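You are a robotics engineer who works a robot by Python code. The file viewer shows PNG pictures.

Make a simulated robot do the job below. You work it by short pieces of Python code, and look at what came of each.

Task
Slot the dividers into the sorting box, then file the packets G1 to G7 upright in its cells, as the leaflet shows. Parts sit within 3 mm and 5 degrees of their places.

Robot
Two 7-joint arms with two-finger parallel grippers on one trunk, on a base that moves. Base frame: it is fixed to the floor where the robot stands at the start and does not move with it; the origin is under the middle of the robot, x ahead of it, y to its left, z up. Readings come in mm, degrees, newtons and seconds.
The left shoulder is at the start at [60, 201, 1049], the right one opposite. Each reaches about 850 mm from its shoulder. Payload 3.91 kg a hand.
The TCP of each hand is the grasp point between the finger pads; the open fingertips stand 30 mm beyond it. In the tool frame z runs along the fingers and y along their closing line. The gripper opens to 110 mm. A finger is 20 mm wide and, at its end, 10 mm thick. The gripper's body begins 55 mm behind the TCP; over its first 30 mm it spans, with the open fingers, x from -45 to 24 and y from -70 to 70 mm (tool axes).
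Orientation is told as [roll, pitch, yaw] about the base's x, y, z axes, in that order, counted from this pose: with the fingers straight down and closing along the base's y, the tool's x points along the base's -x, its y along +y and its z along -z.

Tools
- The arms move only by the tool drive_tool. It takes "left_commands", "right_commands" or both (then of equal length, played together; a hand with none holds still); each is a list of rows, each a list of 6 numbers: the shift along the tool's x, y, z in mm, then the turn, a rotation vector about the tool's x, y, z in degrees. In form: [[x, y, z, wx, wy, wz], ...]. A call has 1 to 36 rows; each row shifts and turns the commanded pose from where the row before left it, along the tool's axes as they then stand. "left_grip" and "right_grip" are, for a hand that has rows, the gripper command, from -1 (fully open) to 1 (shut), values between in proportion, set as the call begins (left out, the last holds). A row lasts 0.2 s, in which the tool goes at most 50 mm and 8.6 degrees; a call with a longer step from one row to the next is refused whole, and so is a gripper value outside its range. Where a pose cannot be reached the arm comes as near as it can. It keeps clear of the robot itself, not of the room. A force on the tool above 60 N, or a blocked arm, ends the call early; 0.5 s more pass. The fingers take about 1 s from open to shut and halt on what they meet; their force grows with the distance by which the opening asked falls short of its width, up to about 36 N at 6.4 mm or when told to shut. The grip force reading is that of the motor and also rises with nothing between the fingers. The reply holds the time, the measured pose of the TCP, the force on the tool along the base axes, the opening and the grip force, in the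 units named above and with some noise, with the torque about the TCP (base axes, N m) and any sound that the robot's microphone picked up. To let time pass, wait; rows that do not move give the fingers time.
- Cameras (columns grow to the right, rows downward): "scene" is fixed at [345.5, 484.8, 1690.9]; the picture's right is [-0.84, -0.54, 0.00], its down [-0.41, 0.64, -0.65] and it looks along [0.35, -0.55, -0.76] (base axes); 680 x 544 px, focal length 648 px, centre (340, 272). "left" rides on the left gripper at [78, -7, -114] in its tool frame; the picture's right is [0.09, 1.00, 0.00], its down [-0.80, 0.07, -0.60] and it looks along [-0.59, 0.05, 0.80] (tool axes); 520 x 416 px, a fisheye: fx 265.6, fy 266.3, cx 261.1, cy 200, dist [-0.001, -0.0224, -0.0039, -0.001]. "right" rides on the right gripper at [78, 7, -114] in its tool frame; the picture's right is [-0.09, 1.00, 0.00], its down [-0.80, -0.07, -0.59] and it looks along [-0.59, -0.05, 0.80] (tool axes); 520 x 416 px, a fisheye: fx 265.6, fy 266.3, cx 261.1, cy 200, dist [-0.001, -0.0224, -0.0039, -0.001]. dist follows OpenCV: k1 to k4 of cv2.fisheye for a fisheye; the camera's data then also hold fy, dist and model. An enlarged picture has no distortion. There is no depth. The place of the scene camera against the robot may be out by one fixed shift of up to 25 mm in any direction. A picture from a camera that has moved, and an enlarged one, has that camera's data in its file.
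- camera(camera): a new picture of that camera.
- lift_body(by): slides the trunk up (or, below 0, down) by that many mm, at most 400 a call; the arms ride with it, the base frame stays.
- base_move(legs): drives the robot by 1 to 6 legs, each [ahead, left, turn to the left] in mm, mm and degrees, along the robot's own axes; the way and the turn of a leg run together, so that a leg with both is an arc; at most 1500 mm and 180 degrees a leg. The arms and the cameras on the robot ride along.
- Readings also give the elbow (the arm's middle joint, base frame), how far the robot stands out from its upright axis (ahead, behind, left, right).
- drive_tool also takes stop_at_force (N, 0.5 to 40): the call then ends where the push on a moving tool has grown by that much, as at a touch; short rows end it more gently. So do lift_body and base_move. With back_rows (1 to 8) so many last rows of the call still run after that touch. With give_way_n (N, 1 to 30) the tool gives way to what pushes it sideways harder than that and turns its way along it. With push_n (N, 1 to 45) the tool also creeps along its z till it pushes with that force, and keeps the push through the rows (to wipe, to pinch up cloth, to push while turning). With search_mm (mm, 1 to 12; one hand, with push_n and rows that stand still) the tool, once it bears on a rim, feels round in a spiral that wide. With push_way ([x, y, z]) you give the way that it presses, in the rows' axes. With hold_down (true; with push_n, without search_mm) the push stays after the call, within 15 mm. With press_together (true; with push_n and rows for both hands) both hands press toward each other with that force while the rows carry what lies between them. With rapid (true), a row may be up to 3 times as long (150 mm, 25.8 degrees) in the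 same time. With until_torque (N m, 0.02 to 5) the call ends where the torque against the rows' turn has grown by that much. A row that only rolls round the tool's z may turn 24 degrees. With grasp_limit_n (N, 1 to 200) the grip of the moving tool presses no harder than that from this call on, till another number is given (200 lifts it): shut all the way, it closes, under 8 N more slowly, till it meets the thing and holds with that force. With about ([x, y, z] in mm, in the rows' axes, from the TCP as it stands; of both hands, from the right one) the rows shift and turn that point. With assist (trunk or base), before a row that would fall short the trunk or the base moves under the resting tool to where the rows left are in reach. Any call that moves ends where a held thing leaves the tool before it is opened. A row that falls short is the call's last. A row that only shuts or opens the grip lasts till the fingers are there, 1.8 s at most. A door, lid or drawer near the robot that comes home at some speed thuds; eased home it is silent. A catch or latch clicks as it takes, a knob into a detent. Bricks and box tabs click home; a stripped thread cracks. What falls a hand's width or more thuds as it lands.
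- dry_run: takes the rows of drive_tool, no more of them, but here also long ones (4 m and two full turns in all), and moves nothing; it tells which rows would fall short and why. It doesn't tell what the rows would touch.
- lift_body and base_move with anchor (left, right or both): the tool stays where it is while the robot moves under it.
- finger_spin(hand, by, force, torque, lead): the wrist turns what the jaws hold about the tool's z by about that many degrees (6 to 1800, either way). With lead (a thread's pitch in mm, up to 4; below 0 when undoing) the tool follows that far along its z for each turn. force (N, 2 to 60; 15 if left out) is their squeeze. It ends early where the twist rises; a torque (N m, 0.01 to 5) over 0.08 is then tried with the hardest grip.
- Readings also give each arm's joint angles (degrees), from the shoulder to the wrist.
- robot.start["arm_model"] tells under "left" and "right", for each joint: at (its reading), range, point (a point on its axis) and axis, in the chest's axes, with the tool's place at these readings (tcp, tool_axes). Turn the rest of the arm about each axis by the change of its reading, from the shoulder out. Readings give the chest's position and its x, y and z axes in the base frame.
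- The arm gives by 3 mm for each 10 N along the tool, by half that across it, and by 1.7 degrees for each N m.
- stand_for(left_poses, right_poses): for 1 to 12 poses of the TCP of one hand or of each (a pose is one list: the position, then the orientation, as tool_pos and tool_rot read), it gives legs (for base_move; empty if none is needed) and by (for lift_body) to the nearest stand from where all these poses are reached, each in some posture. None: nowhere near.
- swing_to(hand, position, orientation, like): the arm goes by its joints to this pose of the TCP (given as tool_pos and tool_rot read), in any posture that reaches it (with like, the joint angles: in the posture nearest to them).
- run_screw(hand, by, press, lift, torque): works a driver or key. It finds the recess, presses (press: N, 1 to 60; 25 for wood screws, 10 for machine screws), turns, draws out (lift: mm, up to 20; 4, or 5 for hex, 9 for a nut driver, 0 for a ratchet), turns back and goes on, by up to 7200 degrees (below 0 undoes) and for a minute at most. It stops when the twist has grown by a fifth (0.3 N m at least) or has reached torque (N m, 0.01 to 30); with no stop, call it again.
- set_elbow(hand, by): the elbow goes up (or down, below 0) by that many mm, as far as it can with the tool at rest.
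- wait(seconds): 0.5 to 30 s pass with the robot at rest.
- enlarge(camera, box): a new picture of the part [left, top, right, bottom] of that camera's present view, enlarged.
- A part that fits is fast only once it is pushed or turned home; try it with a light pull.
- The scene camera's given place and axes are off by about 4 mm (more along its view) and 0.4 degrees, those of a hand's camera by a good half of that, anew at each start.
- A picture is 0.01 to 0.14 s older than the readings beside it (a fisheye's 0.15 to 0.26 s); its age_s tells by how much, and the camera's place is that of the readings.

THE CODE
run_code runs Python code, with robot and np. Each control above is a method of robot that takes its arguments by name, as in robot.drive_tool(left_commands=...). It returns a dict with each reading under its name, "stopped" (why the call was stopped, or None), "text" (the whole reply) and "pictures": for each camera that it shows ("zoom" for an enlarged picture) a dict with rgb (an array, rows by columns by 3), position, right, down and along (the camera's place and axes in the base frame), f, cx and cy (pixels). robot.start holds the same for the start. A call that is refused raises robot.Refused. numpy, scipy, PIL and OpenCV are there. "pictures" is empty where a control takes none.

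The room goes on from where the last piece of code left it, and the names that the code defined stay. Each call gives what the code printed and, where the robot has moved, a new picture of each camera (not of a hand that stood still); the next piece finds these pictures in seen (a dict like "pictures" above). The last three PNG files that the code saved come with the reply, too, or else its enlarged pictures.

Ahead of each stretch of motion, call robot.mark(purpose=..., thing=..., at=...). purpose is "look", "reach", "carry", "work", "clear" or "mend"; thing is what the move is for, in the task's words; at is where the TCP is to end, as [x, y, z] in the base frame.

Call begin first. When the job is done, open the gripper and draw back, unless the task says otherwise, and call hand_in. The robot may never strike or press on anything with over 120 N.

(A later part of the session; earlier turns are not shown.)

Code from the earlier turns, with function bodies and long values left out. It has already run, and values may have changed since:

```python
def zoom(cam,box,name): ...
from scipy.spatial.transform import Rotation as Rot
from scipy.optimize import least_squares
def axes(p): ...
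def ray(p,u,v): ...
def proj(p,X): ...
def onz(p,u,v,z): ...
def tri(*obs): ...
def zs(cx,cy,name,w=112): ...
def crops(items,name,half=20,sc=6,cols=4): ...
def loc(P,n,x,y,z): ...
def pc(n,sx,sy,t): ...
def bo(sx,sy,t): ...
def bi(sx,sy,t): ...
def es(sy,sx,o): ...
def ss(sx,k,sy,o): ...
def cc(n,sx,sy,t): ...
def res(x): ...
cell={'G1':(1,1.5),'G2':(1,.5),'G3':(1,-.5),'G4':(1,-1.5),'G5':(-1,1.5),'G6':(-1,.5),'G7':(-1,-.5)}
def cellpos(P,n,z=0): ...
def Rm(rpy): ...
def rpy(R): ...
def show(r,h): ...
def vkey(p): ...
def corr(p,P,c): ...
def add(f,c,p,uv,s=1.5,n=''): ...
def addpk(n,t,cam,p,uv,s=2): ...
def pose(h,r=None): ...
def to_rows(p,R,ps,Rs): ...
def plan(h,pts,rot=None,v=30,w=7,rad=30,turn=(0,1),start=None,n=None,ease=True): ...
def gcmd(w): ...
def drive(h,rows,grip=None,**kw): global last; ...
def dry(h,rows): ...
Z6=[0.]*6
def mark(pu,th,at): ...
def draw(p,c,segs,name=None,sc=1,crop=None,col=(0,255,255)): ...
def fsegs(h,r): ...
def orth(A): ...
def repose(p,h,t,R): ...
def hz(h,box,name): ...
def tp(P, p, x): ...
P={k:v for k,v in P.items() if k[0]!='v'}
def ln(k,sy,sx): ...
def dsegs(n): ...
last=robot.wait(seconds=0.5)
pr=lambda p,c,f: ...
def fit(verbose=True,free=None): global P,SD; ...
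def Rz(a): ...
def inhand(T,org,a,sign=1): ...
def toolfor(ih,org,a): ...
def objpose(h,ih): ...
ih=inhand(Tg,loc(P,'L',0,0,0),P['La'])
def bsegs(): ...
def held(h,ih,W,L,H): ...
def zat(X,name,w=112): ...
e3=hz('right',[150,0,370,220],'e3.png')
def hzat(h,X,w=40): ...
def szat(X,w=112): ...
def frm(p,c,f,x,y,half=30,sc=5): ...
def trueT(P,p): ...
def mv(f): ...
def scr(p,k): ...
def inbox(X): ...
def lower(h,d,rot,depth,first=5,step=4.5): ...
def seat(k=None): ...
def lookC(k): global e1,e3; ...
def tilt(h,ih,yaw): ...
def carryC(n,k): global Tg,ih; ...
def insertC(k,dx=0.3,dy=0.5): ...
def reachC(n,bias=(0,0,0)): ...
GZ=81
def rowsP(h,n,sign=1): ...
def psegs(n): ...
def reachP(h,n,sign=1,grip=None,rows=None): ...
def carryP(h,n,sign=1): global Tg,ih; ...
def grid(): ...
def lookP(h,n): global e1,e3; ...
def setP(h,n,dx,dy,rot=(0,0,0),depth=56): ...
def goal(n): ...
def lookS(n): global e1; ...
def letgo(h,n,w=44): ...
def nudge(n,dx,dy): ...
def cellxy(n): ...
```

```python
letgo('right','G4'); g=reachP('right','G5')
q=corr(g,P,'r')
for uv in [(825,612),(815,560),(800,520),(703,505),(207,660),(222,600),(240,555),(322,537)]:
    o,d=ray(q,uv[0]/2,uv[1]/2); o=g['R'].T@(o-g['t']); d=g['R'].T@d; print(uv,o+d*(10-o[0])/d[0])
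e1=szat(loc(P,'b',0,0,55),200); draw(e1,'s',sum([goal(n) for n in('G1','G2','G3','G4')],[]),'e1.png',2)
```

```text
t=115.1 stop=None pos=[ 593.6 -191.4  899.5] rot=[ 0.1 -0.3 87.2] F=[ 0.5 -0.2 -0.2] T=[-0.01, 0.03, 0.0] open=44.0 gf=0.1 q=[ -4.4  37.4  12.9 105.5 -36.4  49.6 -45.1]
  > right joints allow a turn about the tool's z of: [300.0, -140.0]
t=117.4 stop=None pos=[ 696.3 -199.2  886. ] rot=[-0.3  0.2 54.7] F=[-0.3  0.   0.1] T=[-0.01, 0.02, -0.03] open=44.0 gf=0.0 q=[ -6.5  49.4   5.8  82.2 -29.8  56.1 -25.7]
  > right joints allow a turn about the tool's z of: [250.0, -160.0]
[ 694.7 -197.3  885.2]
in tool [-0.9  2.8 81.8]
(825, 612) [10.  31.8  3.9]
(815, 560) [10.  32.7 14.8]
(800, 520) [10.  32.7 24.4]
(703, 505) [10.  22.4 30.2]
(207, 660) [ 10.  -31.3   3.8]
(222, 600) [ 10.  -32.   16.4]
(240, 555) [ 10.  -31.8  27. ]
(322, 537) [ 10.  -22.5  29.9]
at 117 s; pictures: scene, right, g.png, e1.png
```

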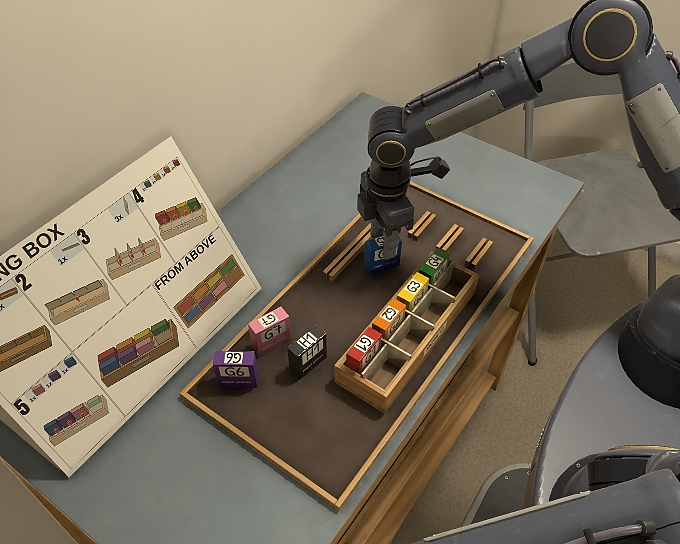

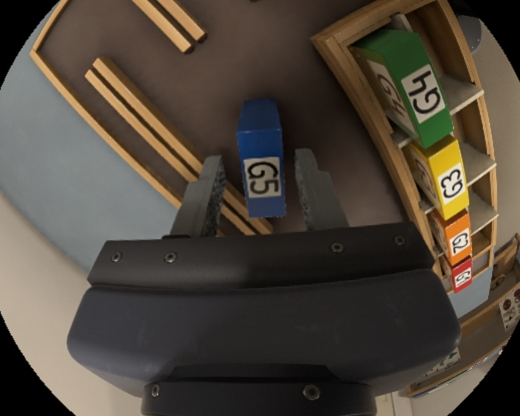

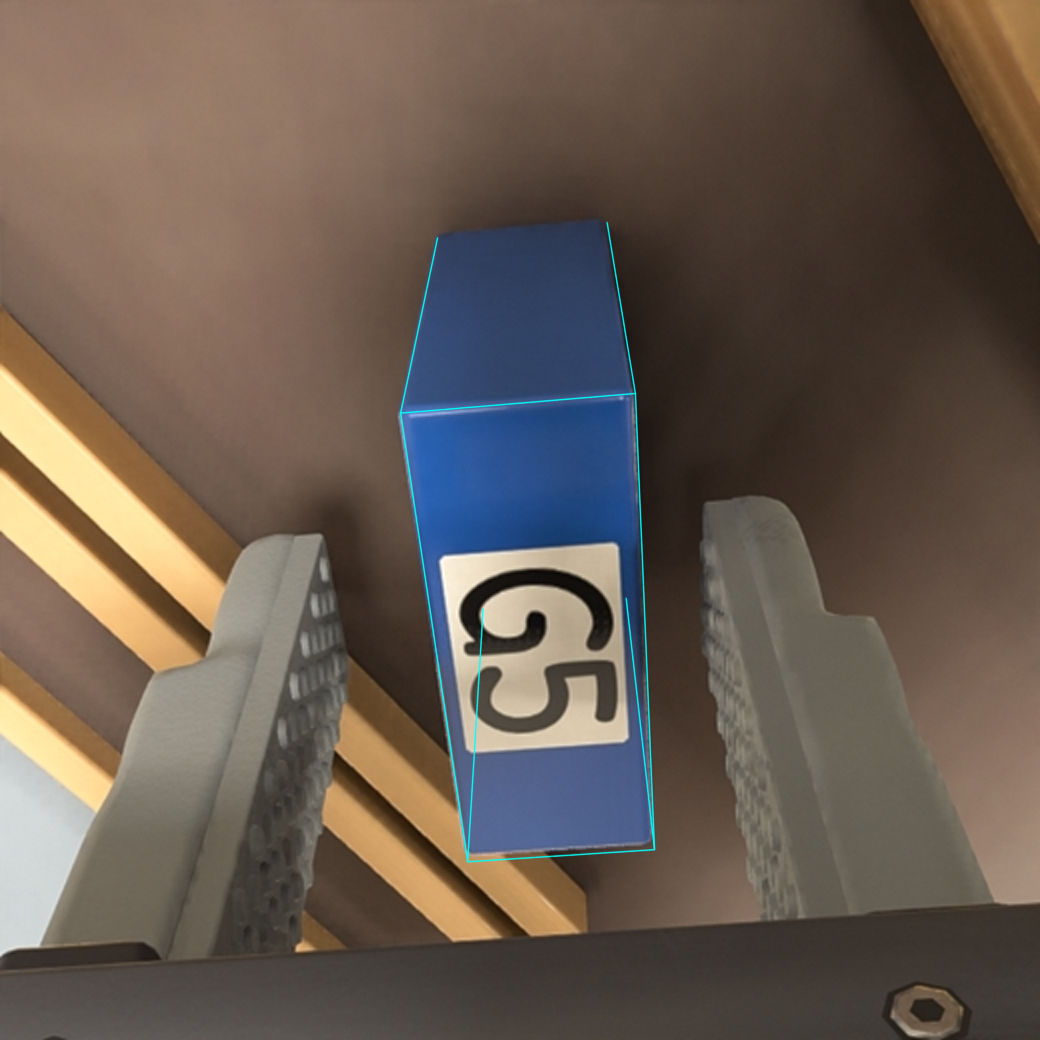

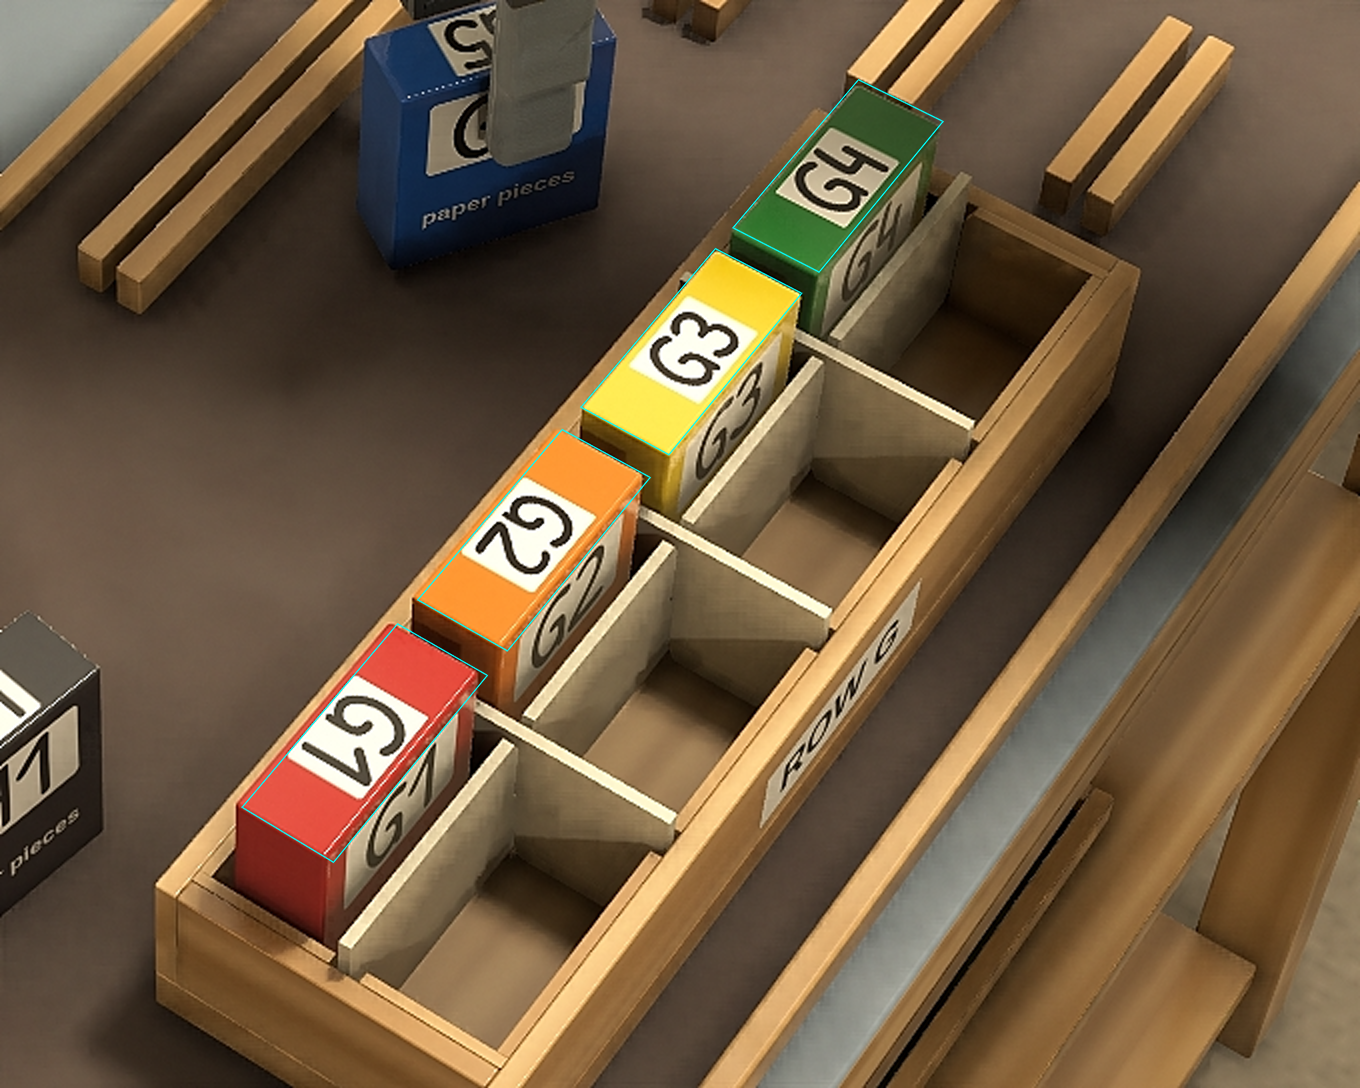

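```python
nudge('G5',0,-0.4); carryP('right','G5'); lookP('right','G5')
```

```text
t=119.3 stop=None pos=[ 694.2 -198.2  887.3] rot=[-0.3  0.2 54.7] F=[0.4 0.8 0. ] T=[0.02, 0.05, -0.01] open=22.9 gf=14.3 q=[ -6.7  49.2   5.8  82.6 -29.8  55.8 -25.3]
  > right joints allow a turn about the tool's z of: [250.0, -160.0]
[-0.7  0.  82.5]
t=123.6 stop=None pos=[565.   12.7 954.1] rot=[ 0.2  0.1 87.4] F=[ 0.9 -0.7  0.2] T=[0.0, 0.02, 0.0] open=22.9 gf=14.2 q=[-30.   48.8  16.7  87.9 -30.7  62.8 -26. ]
  > right joints allow a turn about the tool's z of: [260.0, -160.0]
18 (array([-20.3, 102.2,  67.5]), array([0.1, 0.2, 0.1])) (-19.8, np.float64(101.88868790466552))
at 124 s; pictures: scene, right, e1.png, e3.png
```

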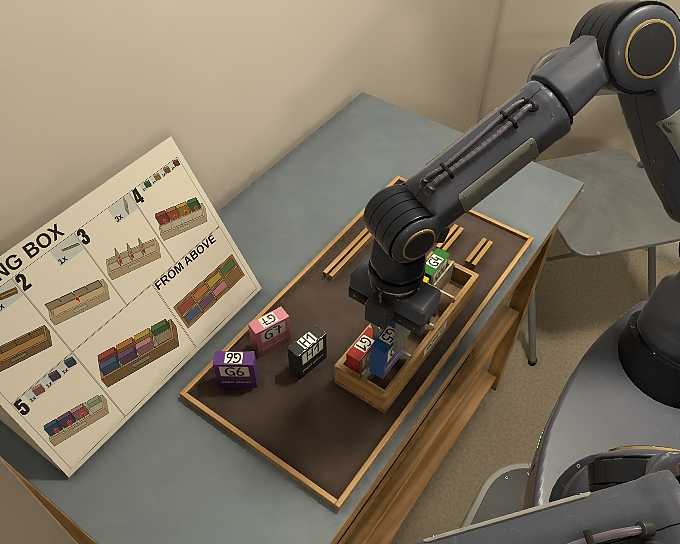

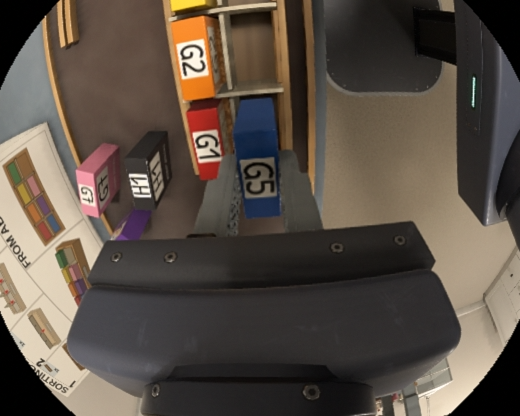

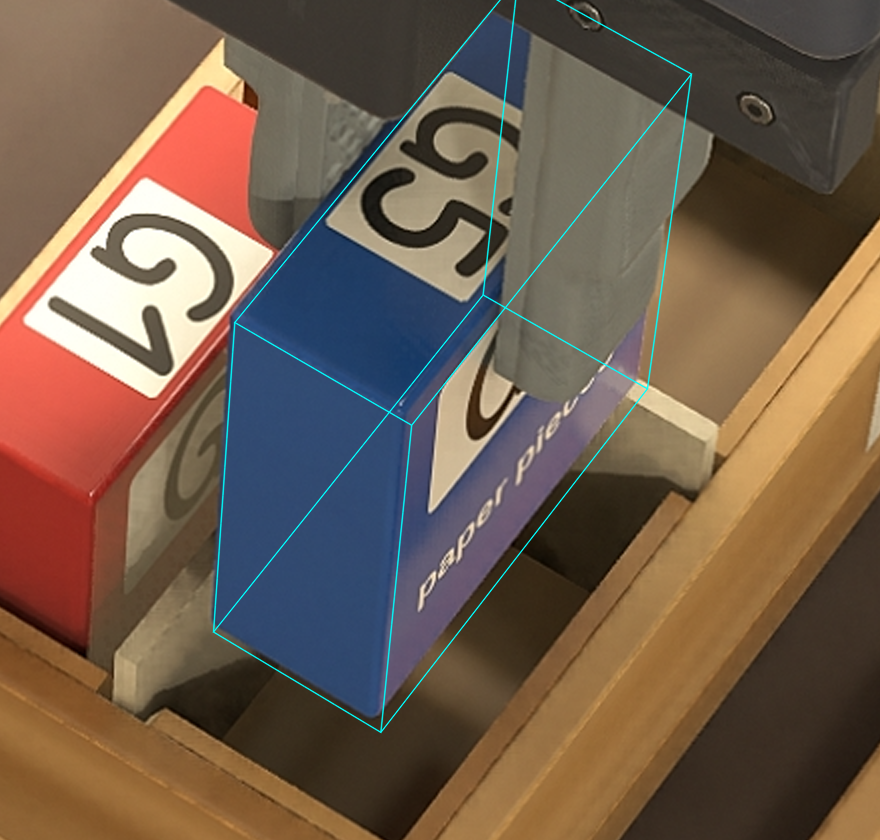

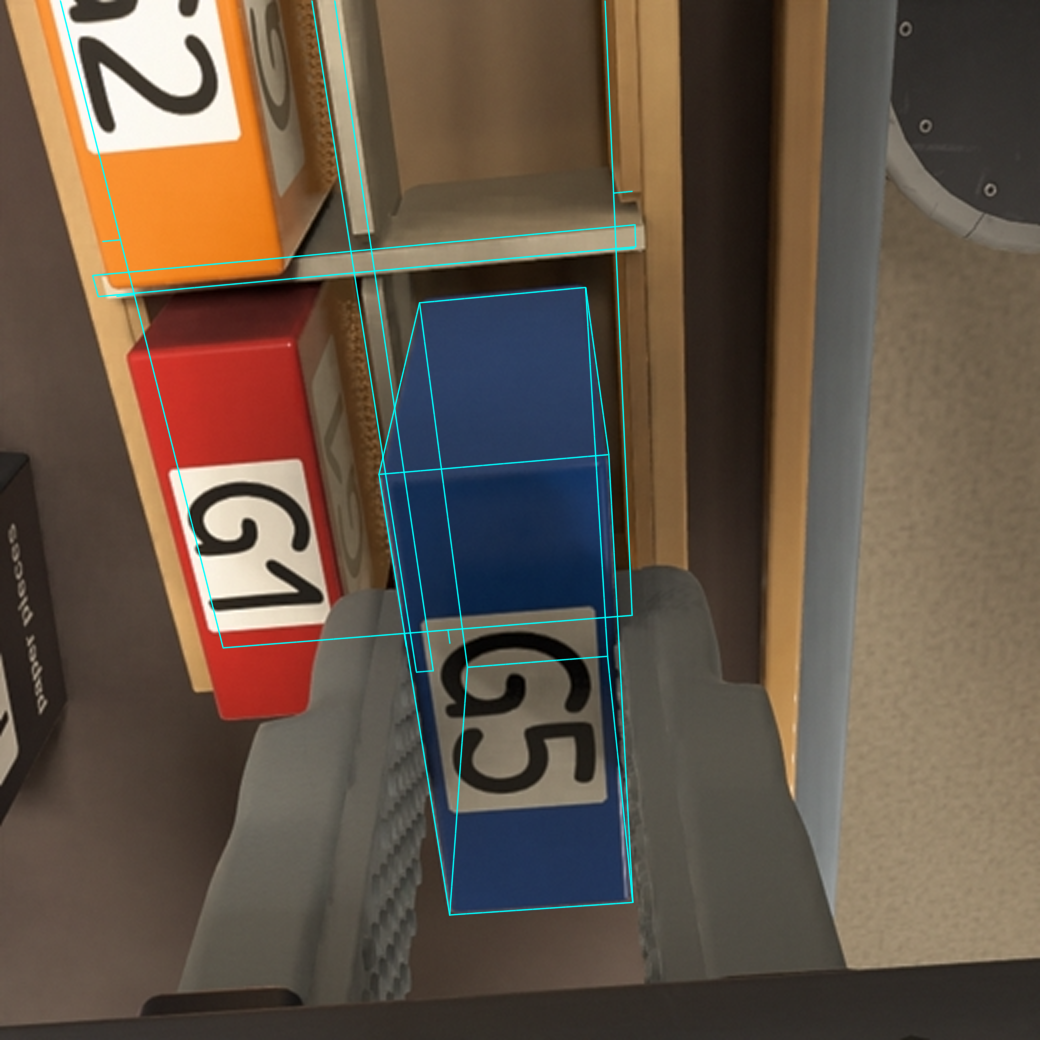

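```python
setP('right','G5',-0.9,0.1,depth=58)
```

```text
t=126.7 stop=stopped in row 12 (right hand): the force on the tool changed by as much as was asked; the commanded pose now lies on the row's line, as far along as the tool got pos=[564.8  13.5 899.5] rot=[ 0.2  0.1 87.4] F=[ 0.6  0.8 -0.5] T=[0.03, -0.03, 0.01] open=22.9 gf=13.9 q=[-29.8  53.8  14.4  90.4 -33.3  55.3 -23.9]
  > right joints allow a turn about the tool's z of: [260.0, -170.0]
  > stopped in row 12 (right hand): the force on the tool changed by as much as was asked; the commanded pose now lies on the row's line, as far along as the tool got
(array([-20.5, 103. ,  12.9]), array([0.1, 0.2, 0.1])) (-19.8, np.float64(101.88868790466552))
at 127 s; pictures: scene, right, e1.png
```

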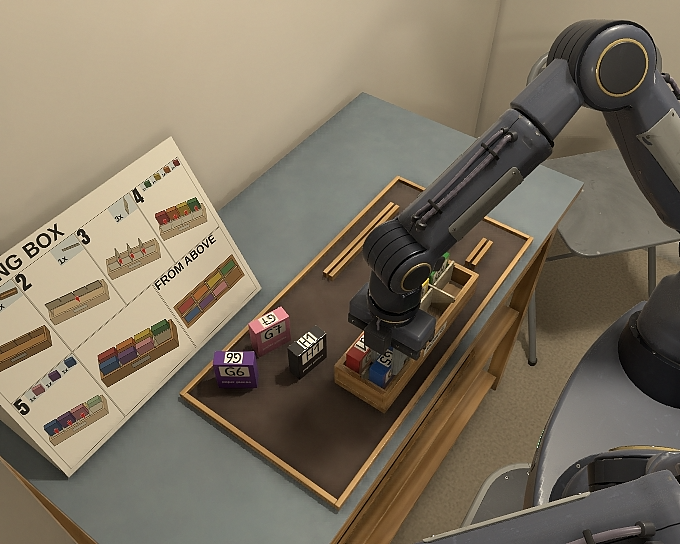

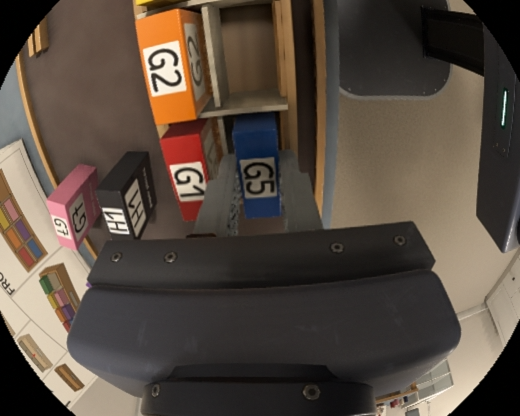

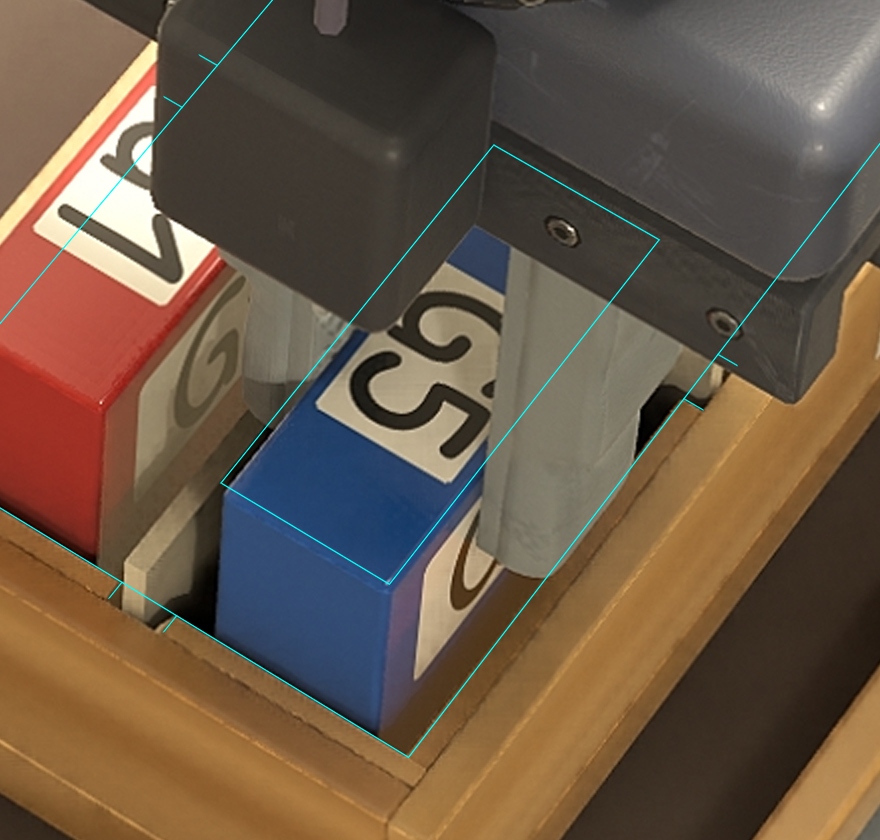

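```python
park=np.array([460,-370,1030.])
mark('clear','packet G5',park)
drive('right',[Z6],gcmd(29))
assert last['right_opening']>27
t0=pose('right')[0]
drive('right',plan('right',[t0+[0,0,85],park],v=36,rad=45))
rows,tgt=None,loc(P,'G6',0,0,GZ)
rows=plan('left',[tgt+[0,0,80],tgt],[0,0,P['G6a']+90],v=35,rad=40,turn=(0,.8))
print(len(rows)); dry('left',rows)
e1=szat(loc(P,'b',0,100,65)); draw(e1,'s',goal('G5')+goal('G1'),'e1.png',2,(100,40,580,500))
```

```text
t=127.5 stop=None pos=[564.9  13.2 899.4] rot=[ 0.2  0.2 87.4] F=[ 0.  -0.1  0.9] T=[-0.02, 0.02, 0.0] open=28.8 gf=0.0 q=[-29.7  53.8  14.4  90.5 -33.3  55.3 -24. ]
  > right joints allow a turn about the tool's z of: [260.0, -170.0]
t=131.7 stop=None pos=[ 457.2 -371.2 1028.6] rot=[ 0.2  0.1 87.4] F=[-0.5 -0.1  0. ] T=[-0.01, -0.02, 0.03] open=28.8 gf=0.1 q=[  7.9  -6.2   1.5 121.  -22.   64.6 -84.4]
  > right joints allow a turn about the tool's z of: [260.0, -90.0]
19
every row is in reach
at 132 s; pictures: scene, right, e1.png
```

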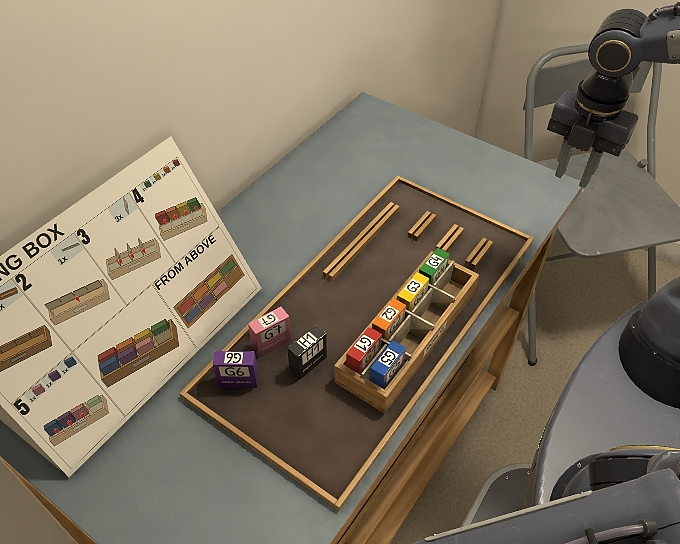

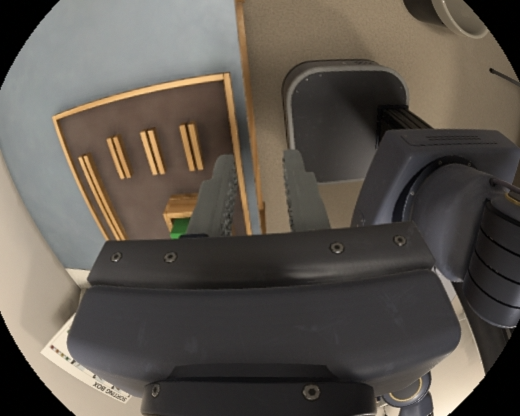

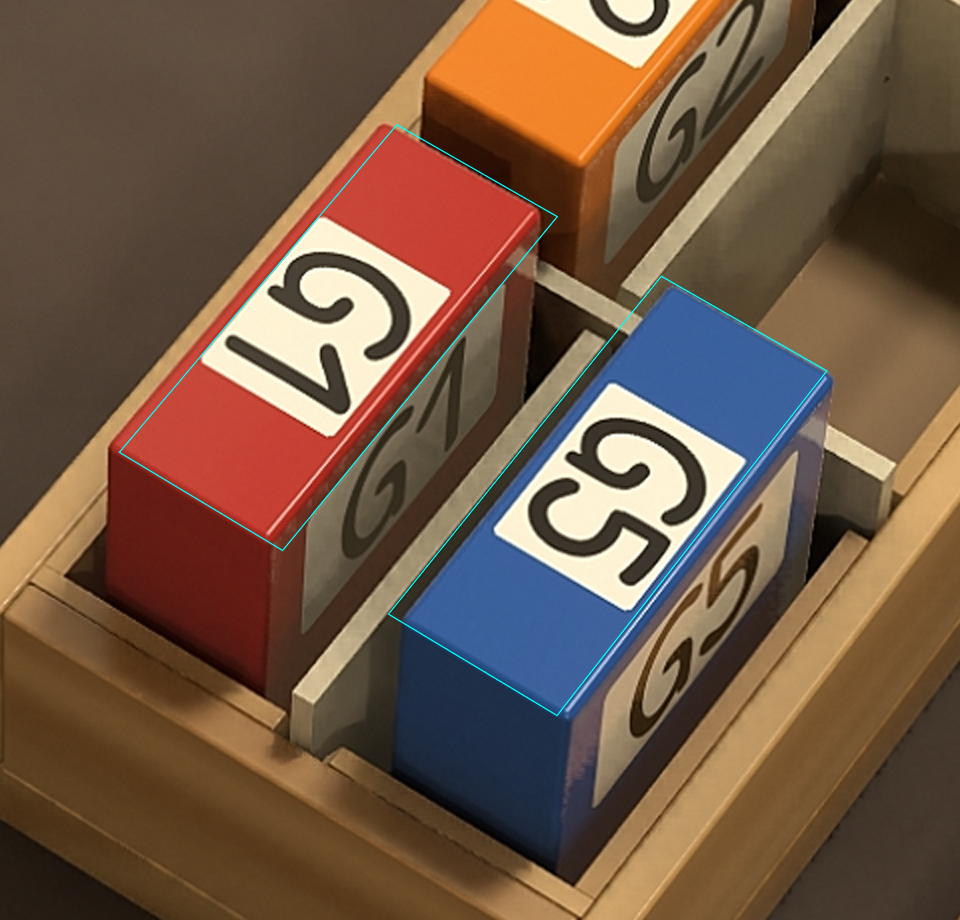

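```python
g=reachP('left','G6',1,gcmd(44),rows)
draw(g,'l',psegs('G6')+fsegs('left',last),'g.png',2)
f4=szat(loc(P,'G6',0,0,70)); draw(f4,'s',fsegs('left',last)+psegs('G6'),'f4.png',2,(120,60,560,480))
ga=hz('left',[60,0,240,180],'ga.png'); draw(ga,'l',psegs('G7')+psegs('H1'),'ga.png',2)
```

```text
t=136.9 stop=None pos=[758.4 131.1 887.1] rot=[ 0.1 -0.3 32.5] F=[ 0.  -0.6  0.7] T=[-0.01, 0.0, -0.01] open=43.7 gf=0.0 q=[ -3.4  54.2  -3.9  65.9 -19.5  61.5  43.1]
  > left joints allow a turn about the tool's z of: [230.0, -160.0]
[759.  130.2 885.2]
in tool [ 0.4 -1.2 82.9]
at 137 s; pictures: scene, left, g.png, f4.png, ga.png
```

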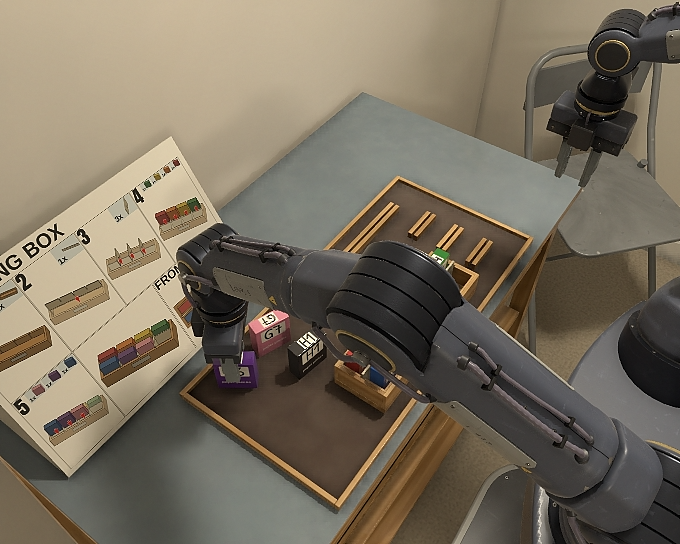

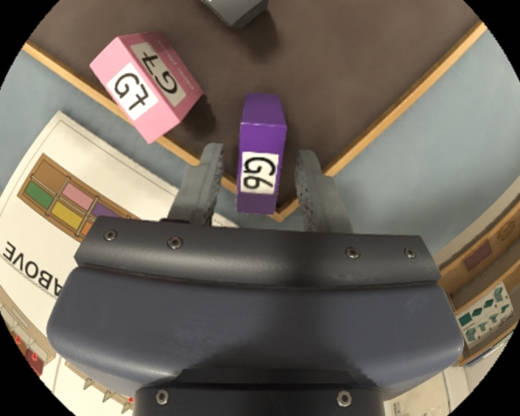

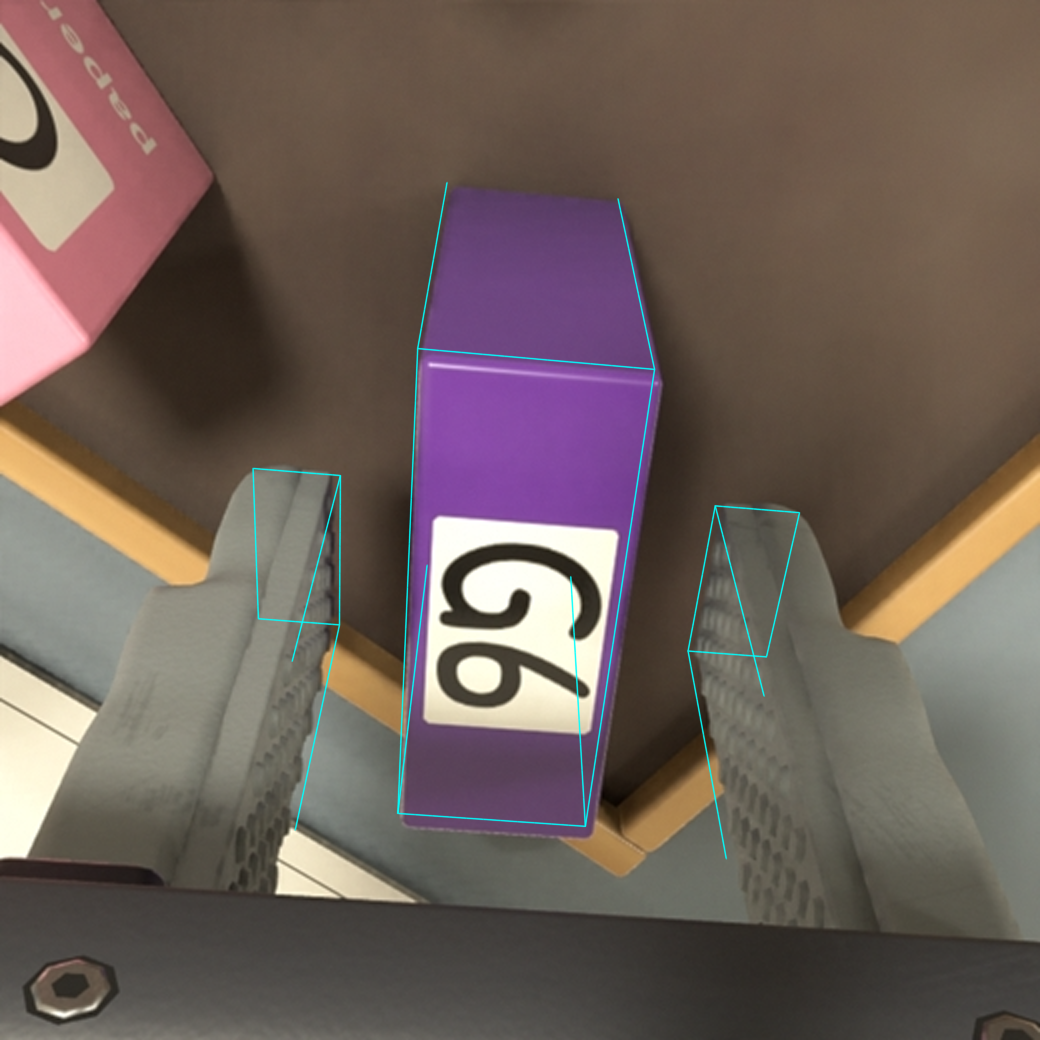

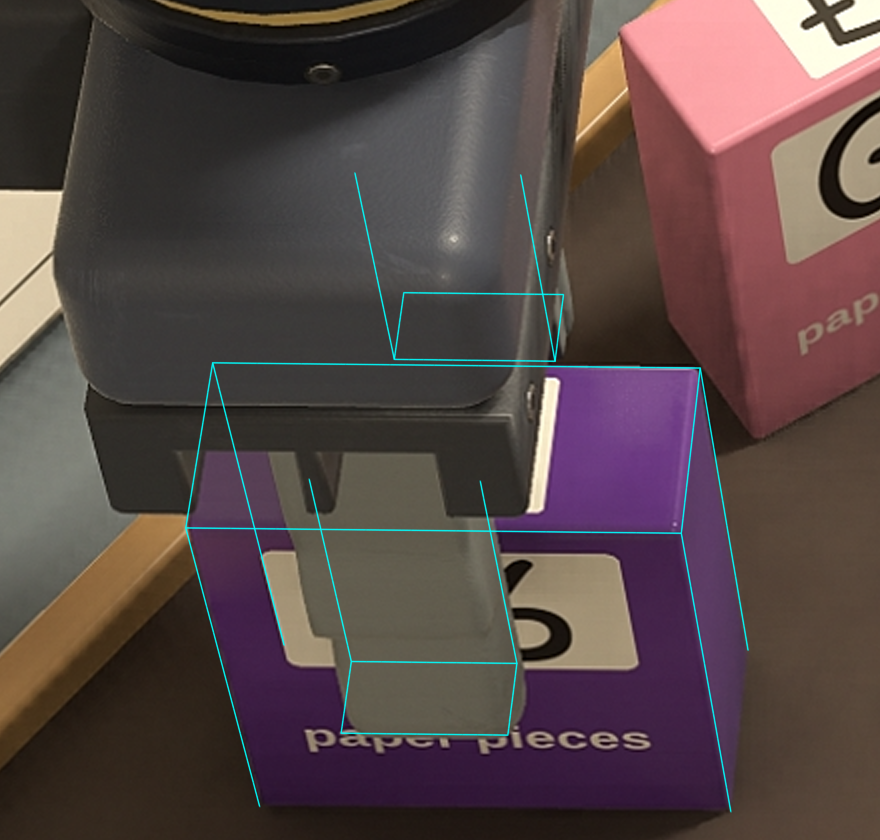

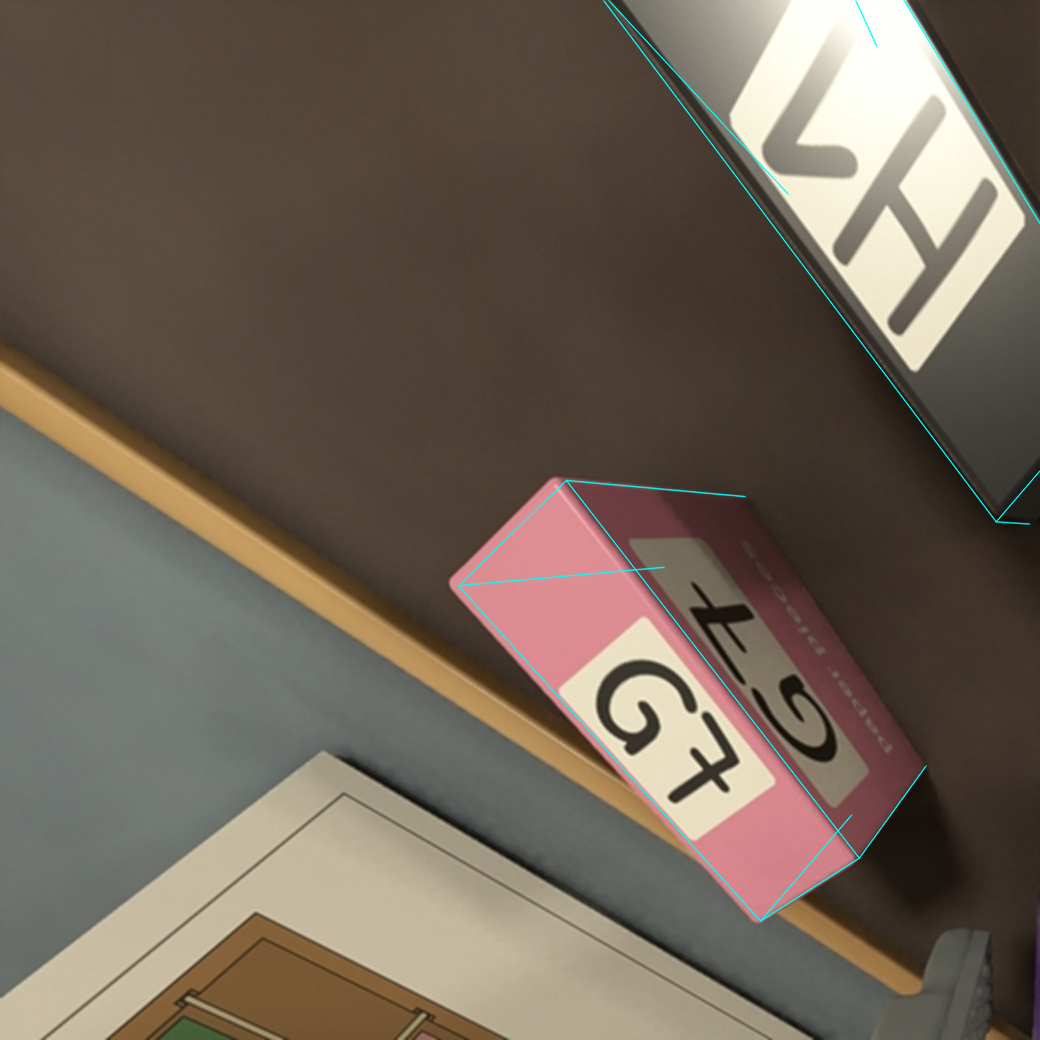

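```python
gl=repose(dict(robot.camera(camera='left')['pictures']['left']),'left',*pose('left'))
gr=repose(dict(robot.camera(camera='right')['pictures']['right']),'right',*pose('right'))
ys=[-P['s1a'],-P['s1b'],P['s1b'],P['s1a']]
uvr=[(117,257.5),(170.5,258),(336.5,247.5),(400,240.5)]; uvl=[(110,236),(175.5,243.5),(352.5,253),(410.5,253.5)]
s=least_squares(lambda x:(proj(corr(gr,P,'r'),[gr['t']+gr['R']@np.array([x[0],y,x[1]]) for y in ys])-uvr).ravel(),[24,-62]); print(s.x,s.fun); sx_,sz_=s.x
LO=[]
def lp(n,t,p,uv):
    uv=np.array(uv)/2; c=[pc(n,a,b,t)(P) for a in(-1,1) for b in(-1,1)]
    LO.append((p,min(c,key=lambda X:np.linalg.norm(proj(corr(p,P,'l'),X)[0]-uv)),uv))
for uv in[(421,358),(664,380),(402,827),(594,839)]: lp('G6',1,g,uv)
for uv in[(451,186),(622,201)]: lp('G6',0,g,uv)
for uv in[(553,476),(447,582),(757,924),(859,860)]: lp('G7',1,ga,uv)
for uv in[(743,494),(927,767)]: lp('G7',0,ga,uv)
lp('H1',1,ga,(1000,522))
def rl(x):
    Q=dict(P); Q.update({'lc%d'%k:x[k] for k in range(6)}); r=[]
    W=Rot.from_rotvec(np.radians(x[9:12]))
    for p,X,uv in LO: r+=list((proj(corr(p,Q,'l'),p['t']+W.inv().apply(X-x[6:9]-p['t']))[0]-uv)/1.2)
    r+=list((proj(corr(gl,Q,'l'),[gl['t']+gl['R']@np.array([sx_,y,sz_]) for y in ys])-uvl).ravel()/.7)
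    r+=list((proj(corr(g,Q,'l'),[g['t']+g['R']@np.array([10.3,y,30]) for y in(-22.4,22.4)])-np.array([(329,473),(721,506)])/2).ravel()/1.5)
    return np.r_[r,x[:3]/3,x[3:6]/.3,x[6:9]/1,x[9:]/.07]
s=least_squares(rl,np.zeros(12))
with np.printoptions(precision=2): print(s.x,s.fun)
P.update({'lc%d'%k:s.x[k] for k in range(6)})
t,R=pose('left'); print('true in tool',R.T@(loc(P,'G6',0,0,0)-t-s.x[6:9])); dL=s.x[6:9]
```

```text
[ 22.7 -61.7] [-0.1 -0.3  0.3 -0.6  0.9  0.6 -0.3  0.2]
[ 0.55 -0.08  3.89 -0.02  0.14  0.04 -0.4  -1.42  0.16  0.01 -0.02  0.01] [ 0.6  -0.63  0.03 -0.97 -0.42  0.19 -1.04  0.55 -0.33 -0.13  0.66  0.48  1.54 -0.2  -0.28  0.75  0.17  1.06 -0.34  1.09 -0.43 -0.06 -0.43  0.27
 -0.55 -1.48  0.74 -0.18 -0.53  0.    0.62  0.77 -1.05 -0.2   0.01 -0.04  0.59 -0.46  0.18 -0.03  1.3  -0.07  0.48  0.14 -0.4  -1.42  0.16  0.1
 -0.27  0.12]
true in tool [-0.7 -0.3 83.1]
at 137 s; pictures: none, as the robot has not moved
```

```python
P['G6x']-=dL[0];P['G6y']-=dL[1]
def lookP(h,n):
    global e3
    e3=hz(h,[150,40,350,240],'e3.png'); draw(e3,h[0],held(h,ih,P['pW'],P['pL'],P['pH'])+grid(),'e3.png',2)
carryP('left','G6'); lookP('left','G6')
```

```text
t=139.0 stop=None pos=[757.6 130.4 887.2] rot=[ 0.1  0.1 32.4] F=[ 1.  -0.3  0.4] T=[0.0, 0.02, 0.0] open=22.9 gf=14.2 q=[ -3.2  54.3  -3.8  65.5 -19.3  62.   42.8]
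  > left joints allow a turn about the tool's z of: [230.0, -160.0]
[-1.8  0.  83. ]
t=143.5 stop=None pos=[562.8 -57.4 953.1] rot=[-0.2 -0.2 87. ] F=[ 0.7  0.4 -0.4] T=[-0.02, -0.02, 0.01] open=22.9 gf=14.0 q=[-40.   36.9 -11.9 102.1 -13.2  52.3 125.9]
  > left joints allow a turn about the tool's z of: [340.0, -110.0]
19 (array([-18.5,  33.7,  66. ]), array([ 0.3, -0.2, -0.3])) (-19.8, np.float64(33.96289596822184))
at 144 s; pictures: scene, left, e3.png
```

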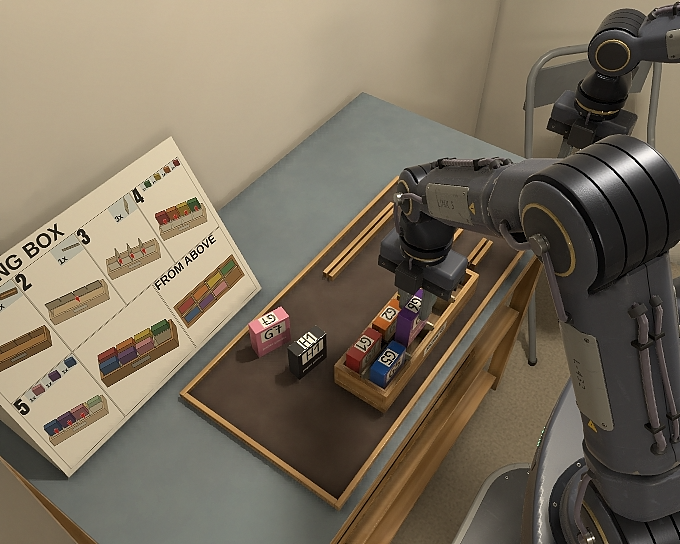

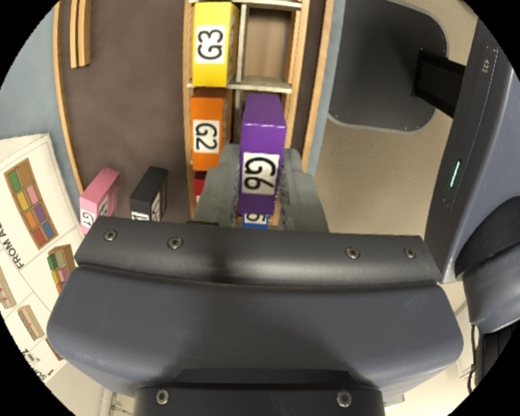

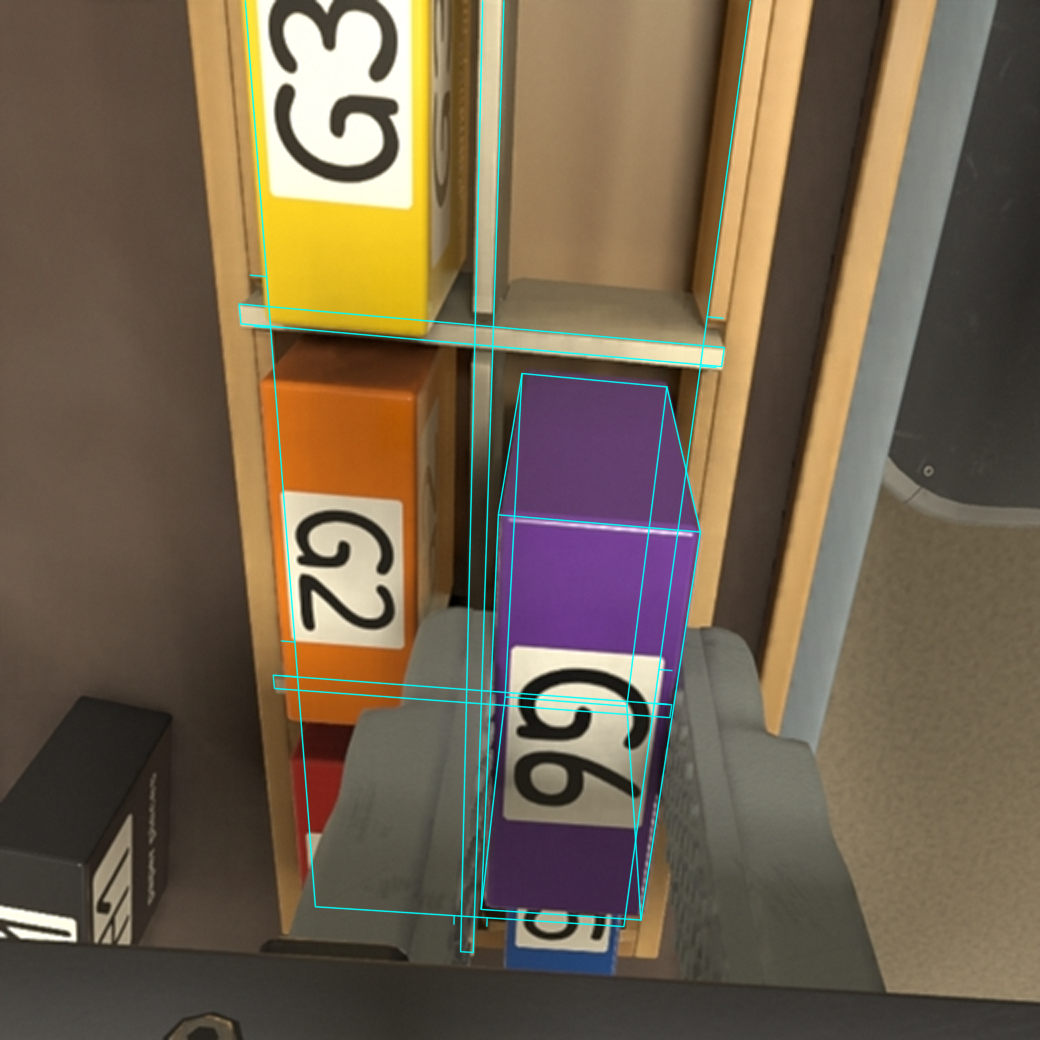

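```python
setP('left','G6',-1.3,0.7,depth=56)
```

```text
t=146.6 stop=stopped in row 12 (left hand): the force on the tool changed by as much as was asked; the commanded pose now lies on the row's line, as far along as the tool got pos=[562.1 -57.6 899.5] rot=[-0.2 -0.2 87. ] F=[-0.5  0.  -0.2] T=[-0.01, -0.04, -0.01] open=22.9 gf=14.0 q=[-38.5  42.8 -12.7 104.6 -13.4  43.6 126. ]
  > left joints allow a turn about the tool's z of: [340.0, -110.0]
  > stopped in row 12 (left hand): the force on the tool changed by as much as was asked; the commanded pose now lies on the row's line, as far along as the tool got
(array([-19.2,  33.4,  12.4]), array([ 0.3, -0.2, -0.3])) (-19.8, np.float64(33.96289596822184))
at 147 s; pictures: scene, left, e1.png
```

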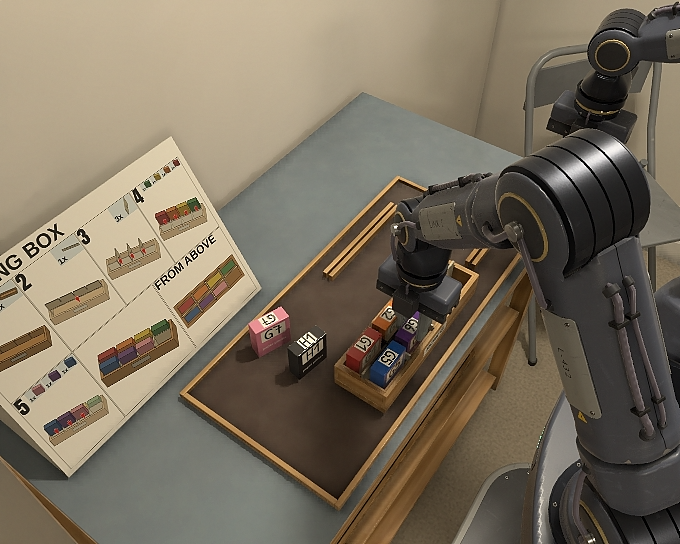

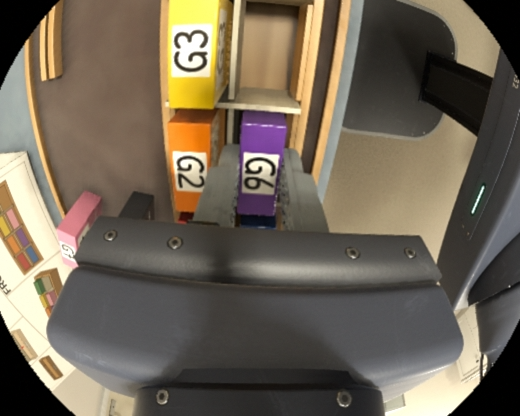

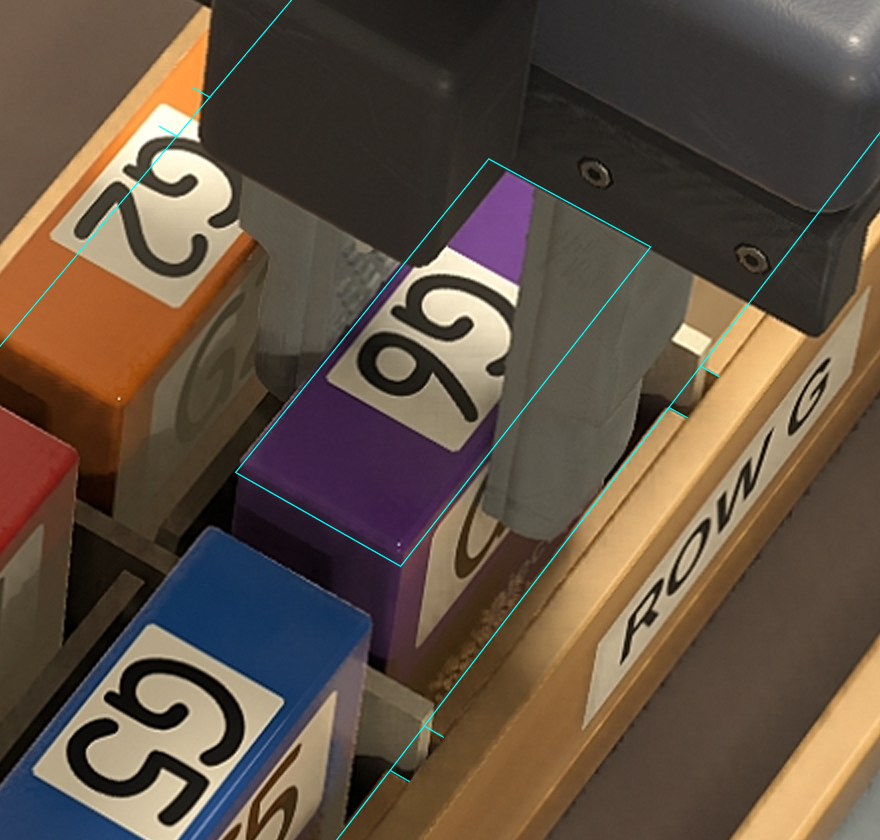

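```python
letgo('left','G6',29); assert last['left_opening']>27
drive('left',plan('left',[pose('left')[0]+[0,0,24]],n=2))
g=reachP('left','G7',1,gcmd(44))
```

```text
t=147.6 stop=None pos=[561.8 -57.8 899.3] rot=[-0.1 -0.3 87. ] F=[ 0.8 -0.4  0. ] T=[0.0, -0.01, 0.01] open=28.7 gf=0.0 q=[-38.5  42.9 -12.7 104.5 -13.4  43.7 126. ]
  > left joints allow a turn about the tool's z of: [340.0, -110.0]
t=148.4 stop=None pos=[561.5 -56.9 925.1] rot=[-0.2 -0.3 87. ] F=[-0.5  0.   0.8] T=[-0.02, -0.01, 0.02] open=28.7 gf=0.1 q=[-39.6  39.8 -12.7 103.7 -13.   47.7 125.8]
  > left joints allow a turn about the tool's z of: [340.0, -110.0]
t=151.3 stop=None pos=[759.4  48.3 883.5] rot=[ 0.   0.2 67.8] F=[-0.5  0.5 -0.2] T=[-0.01, 0.02, 0.01] open=44.0 gf=0.1 q=[-13.7  58.6  -9.1  63.9 -13.5  61.4  83.4]
  > left joints allow a turn about the tool's z of: [280.0, -120.0]
[758.4  46.4 885.2]
in tool [ 1.9  0.2 79.3]
at 151 s; pictures: scene, left, g.png
```

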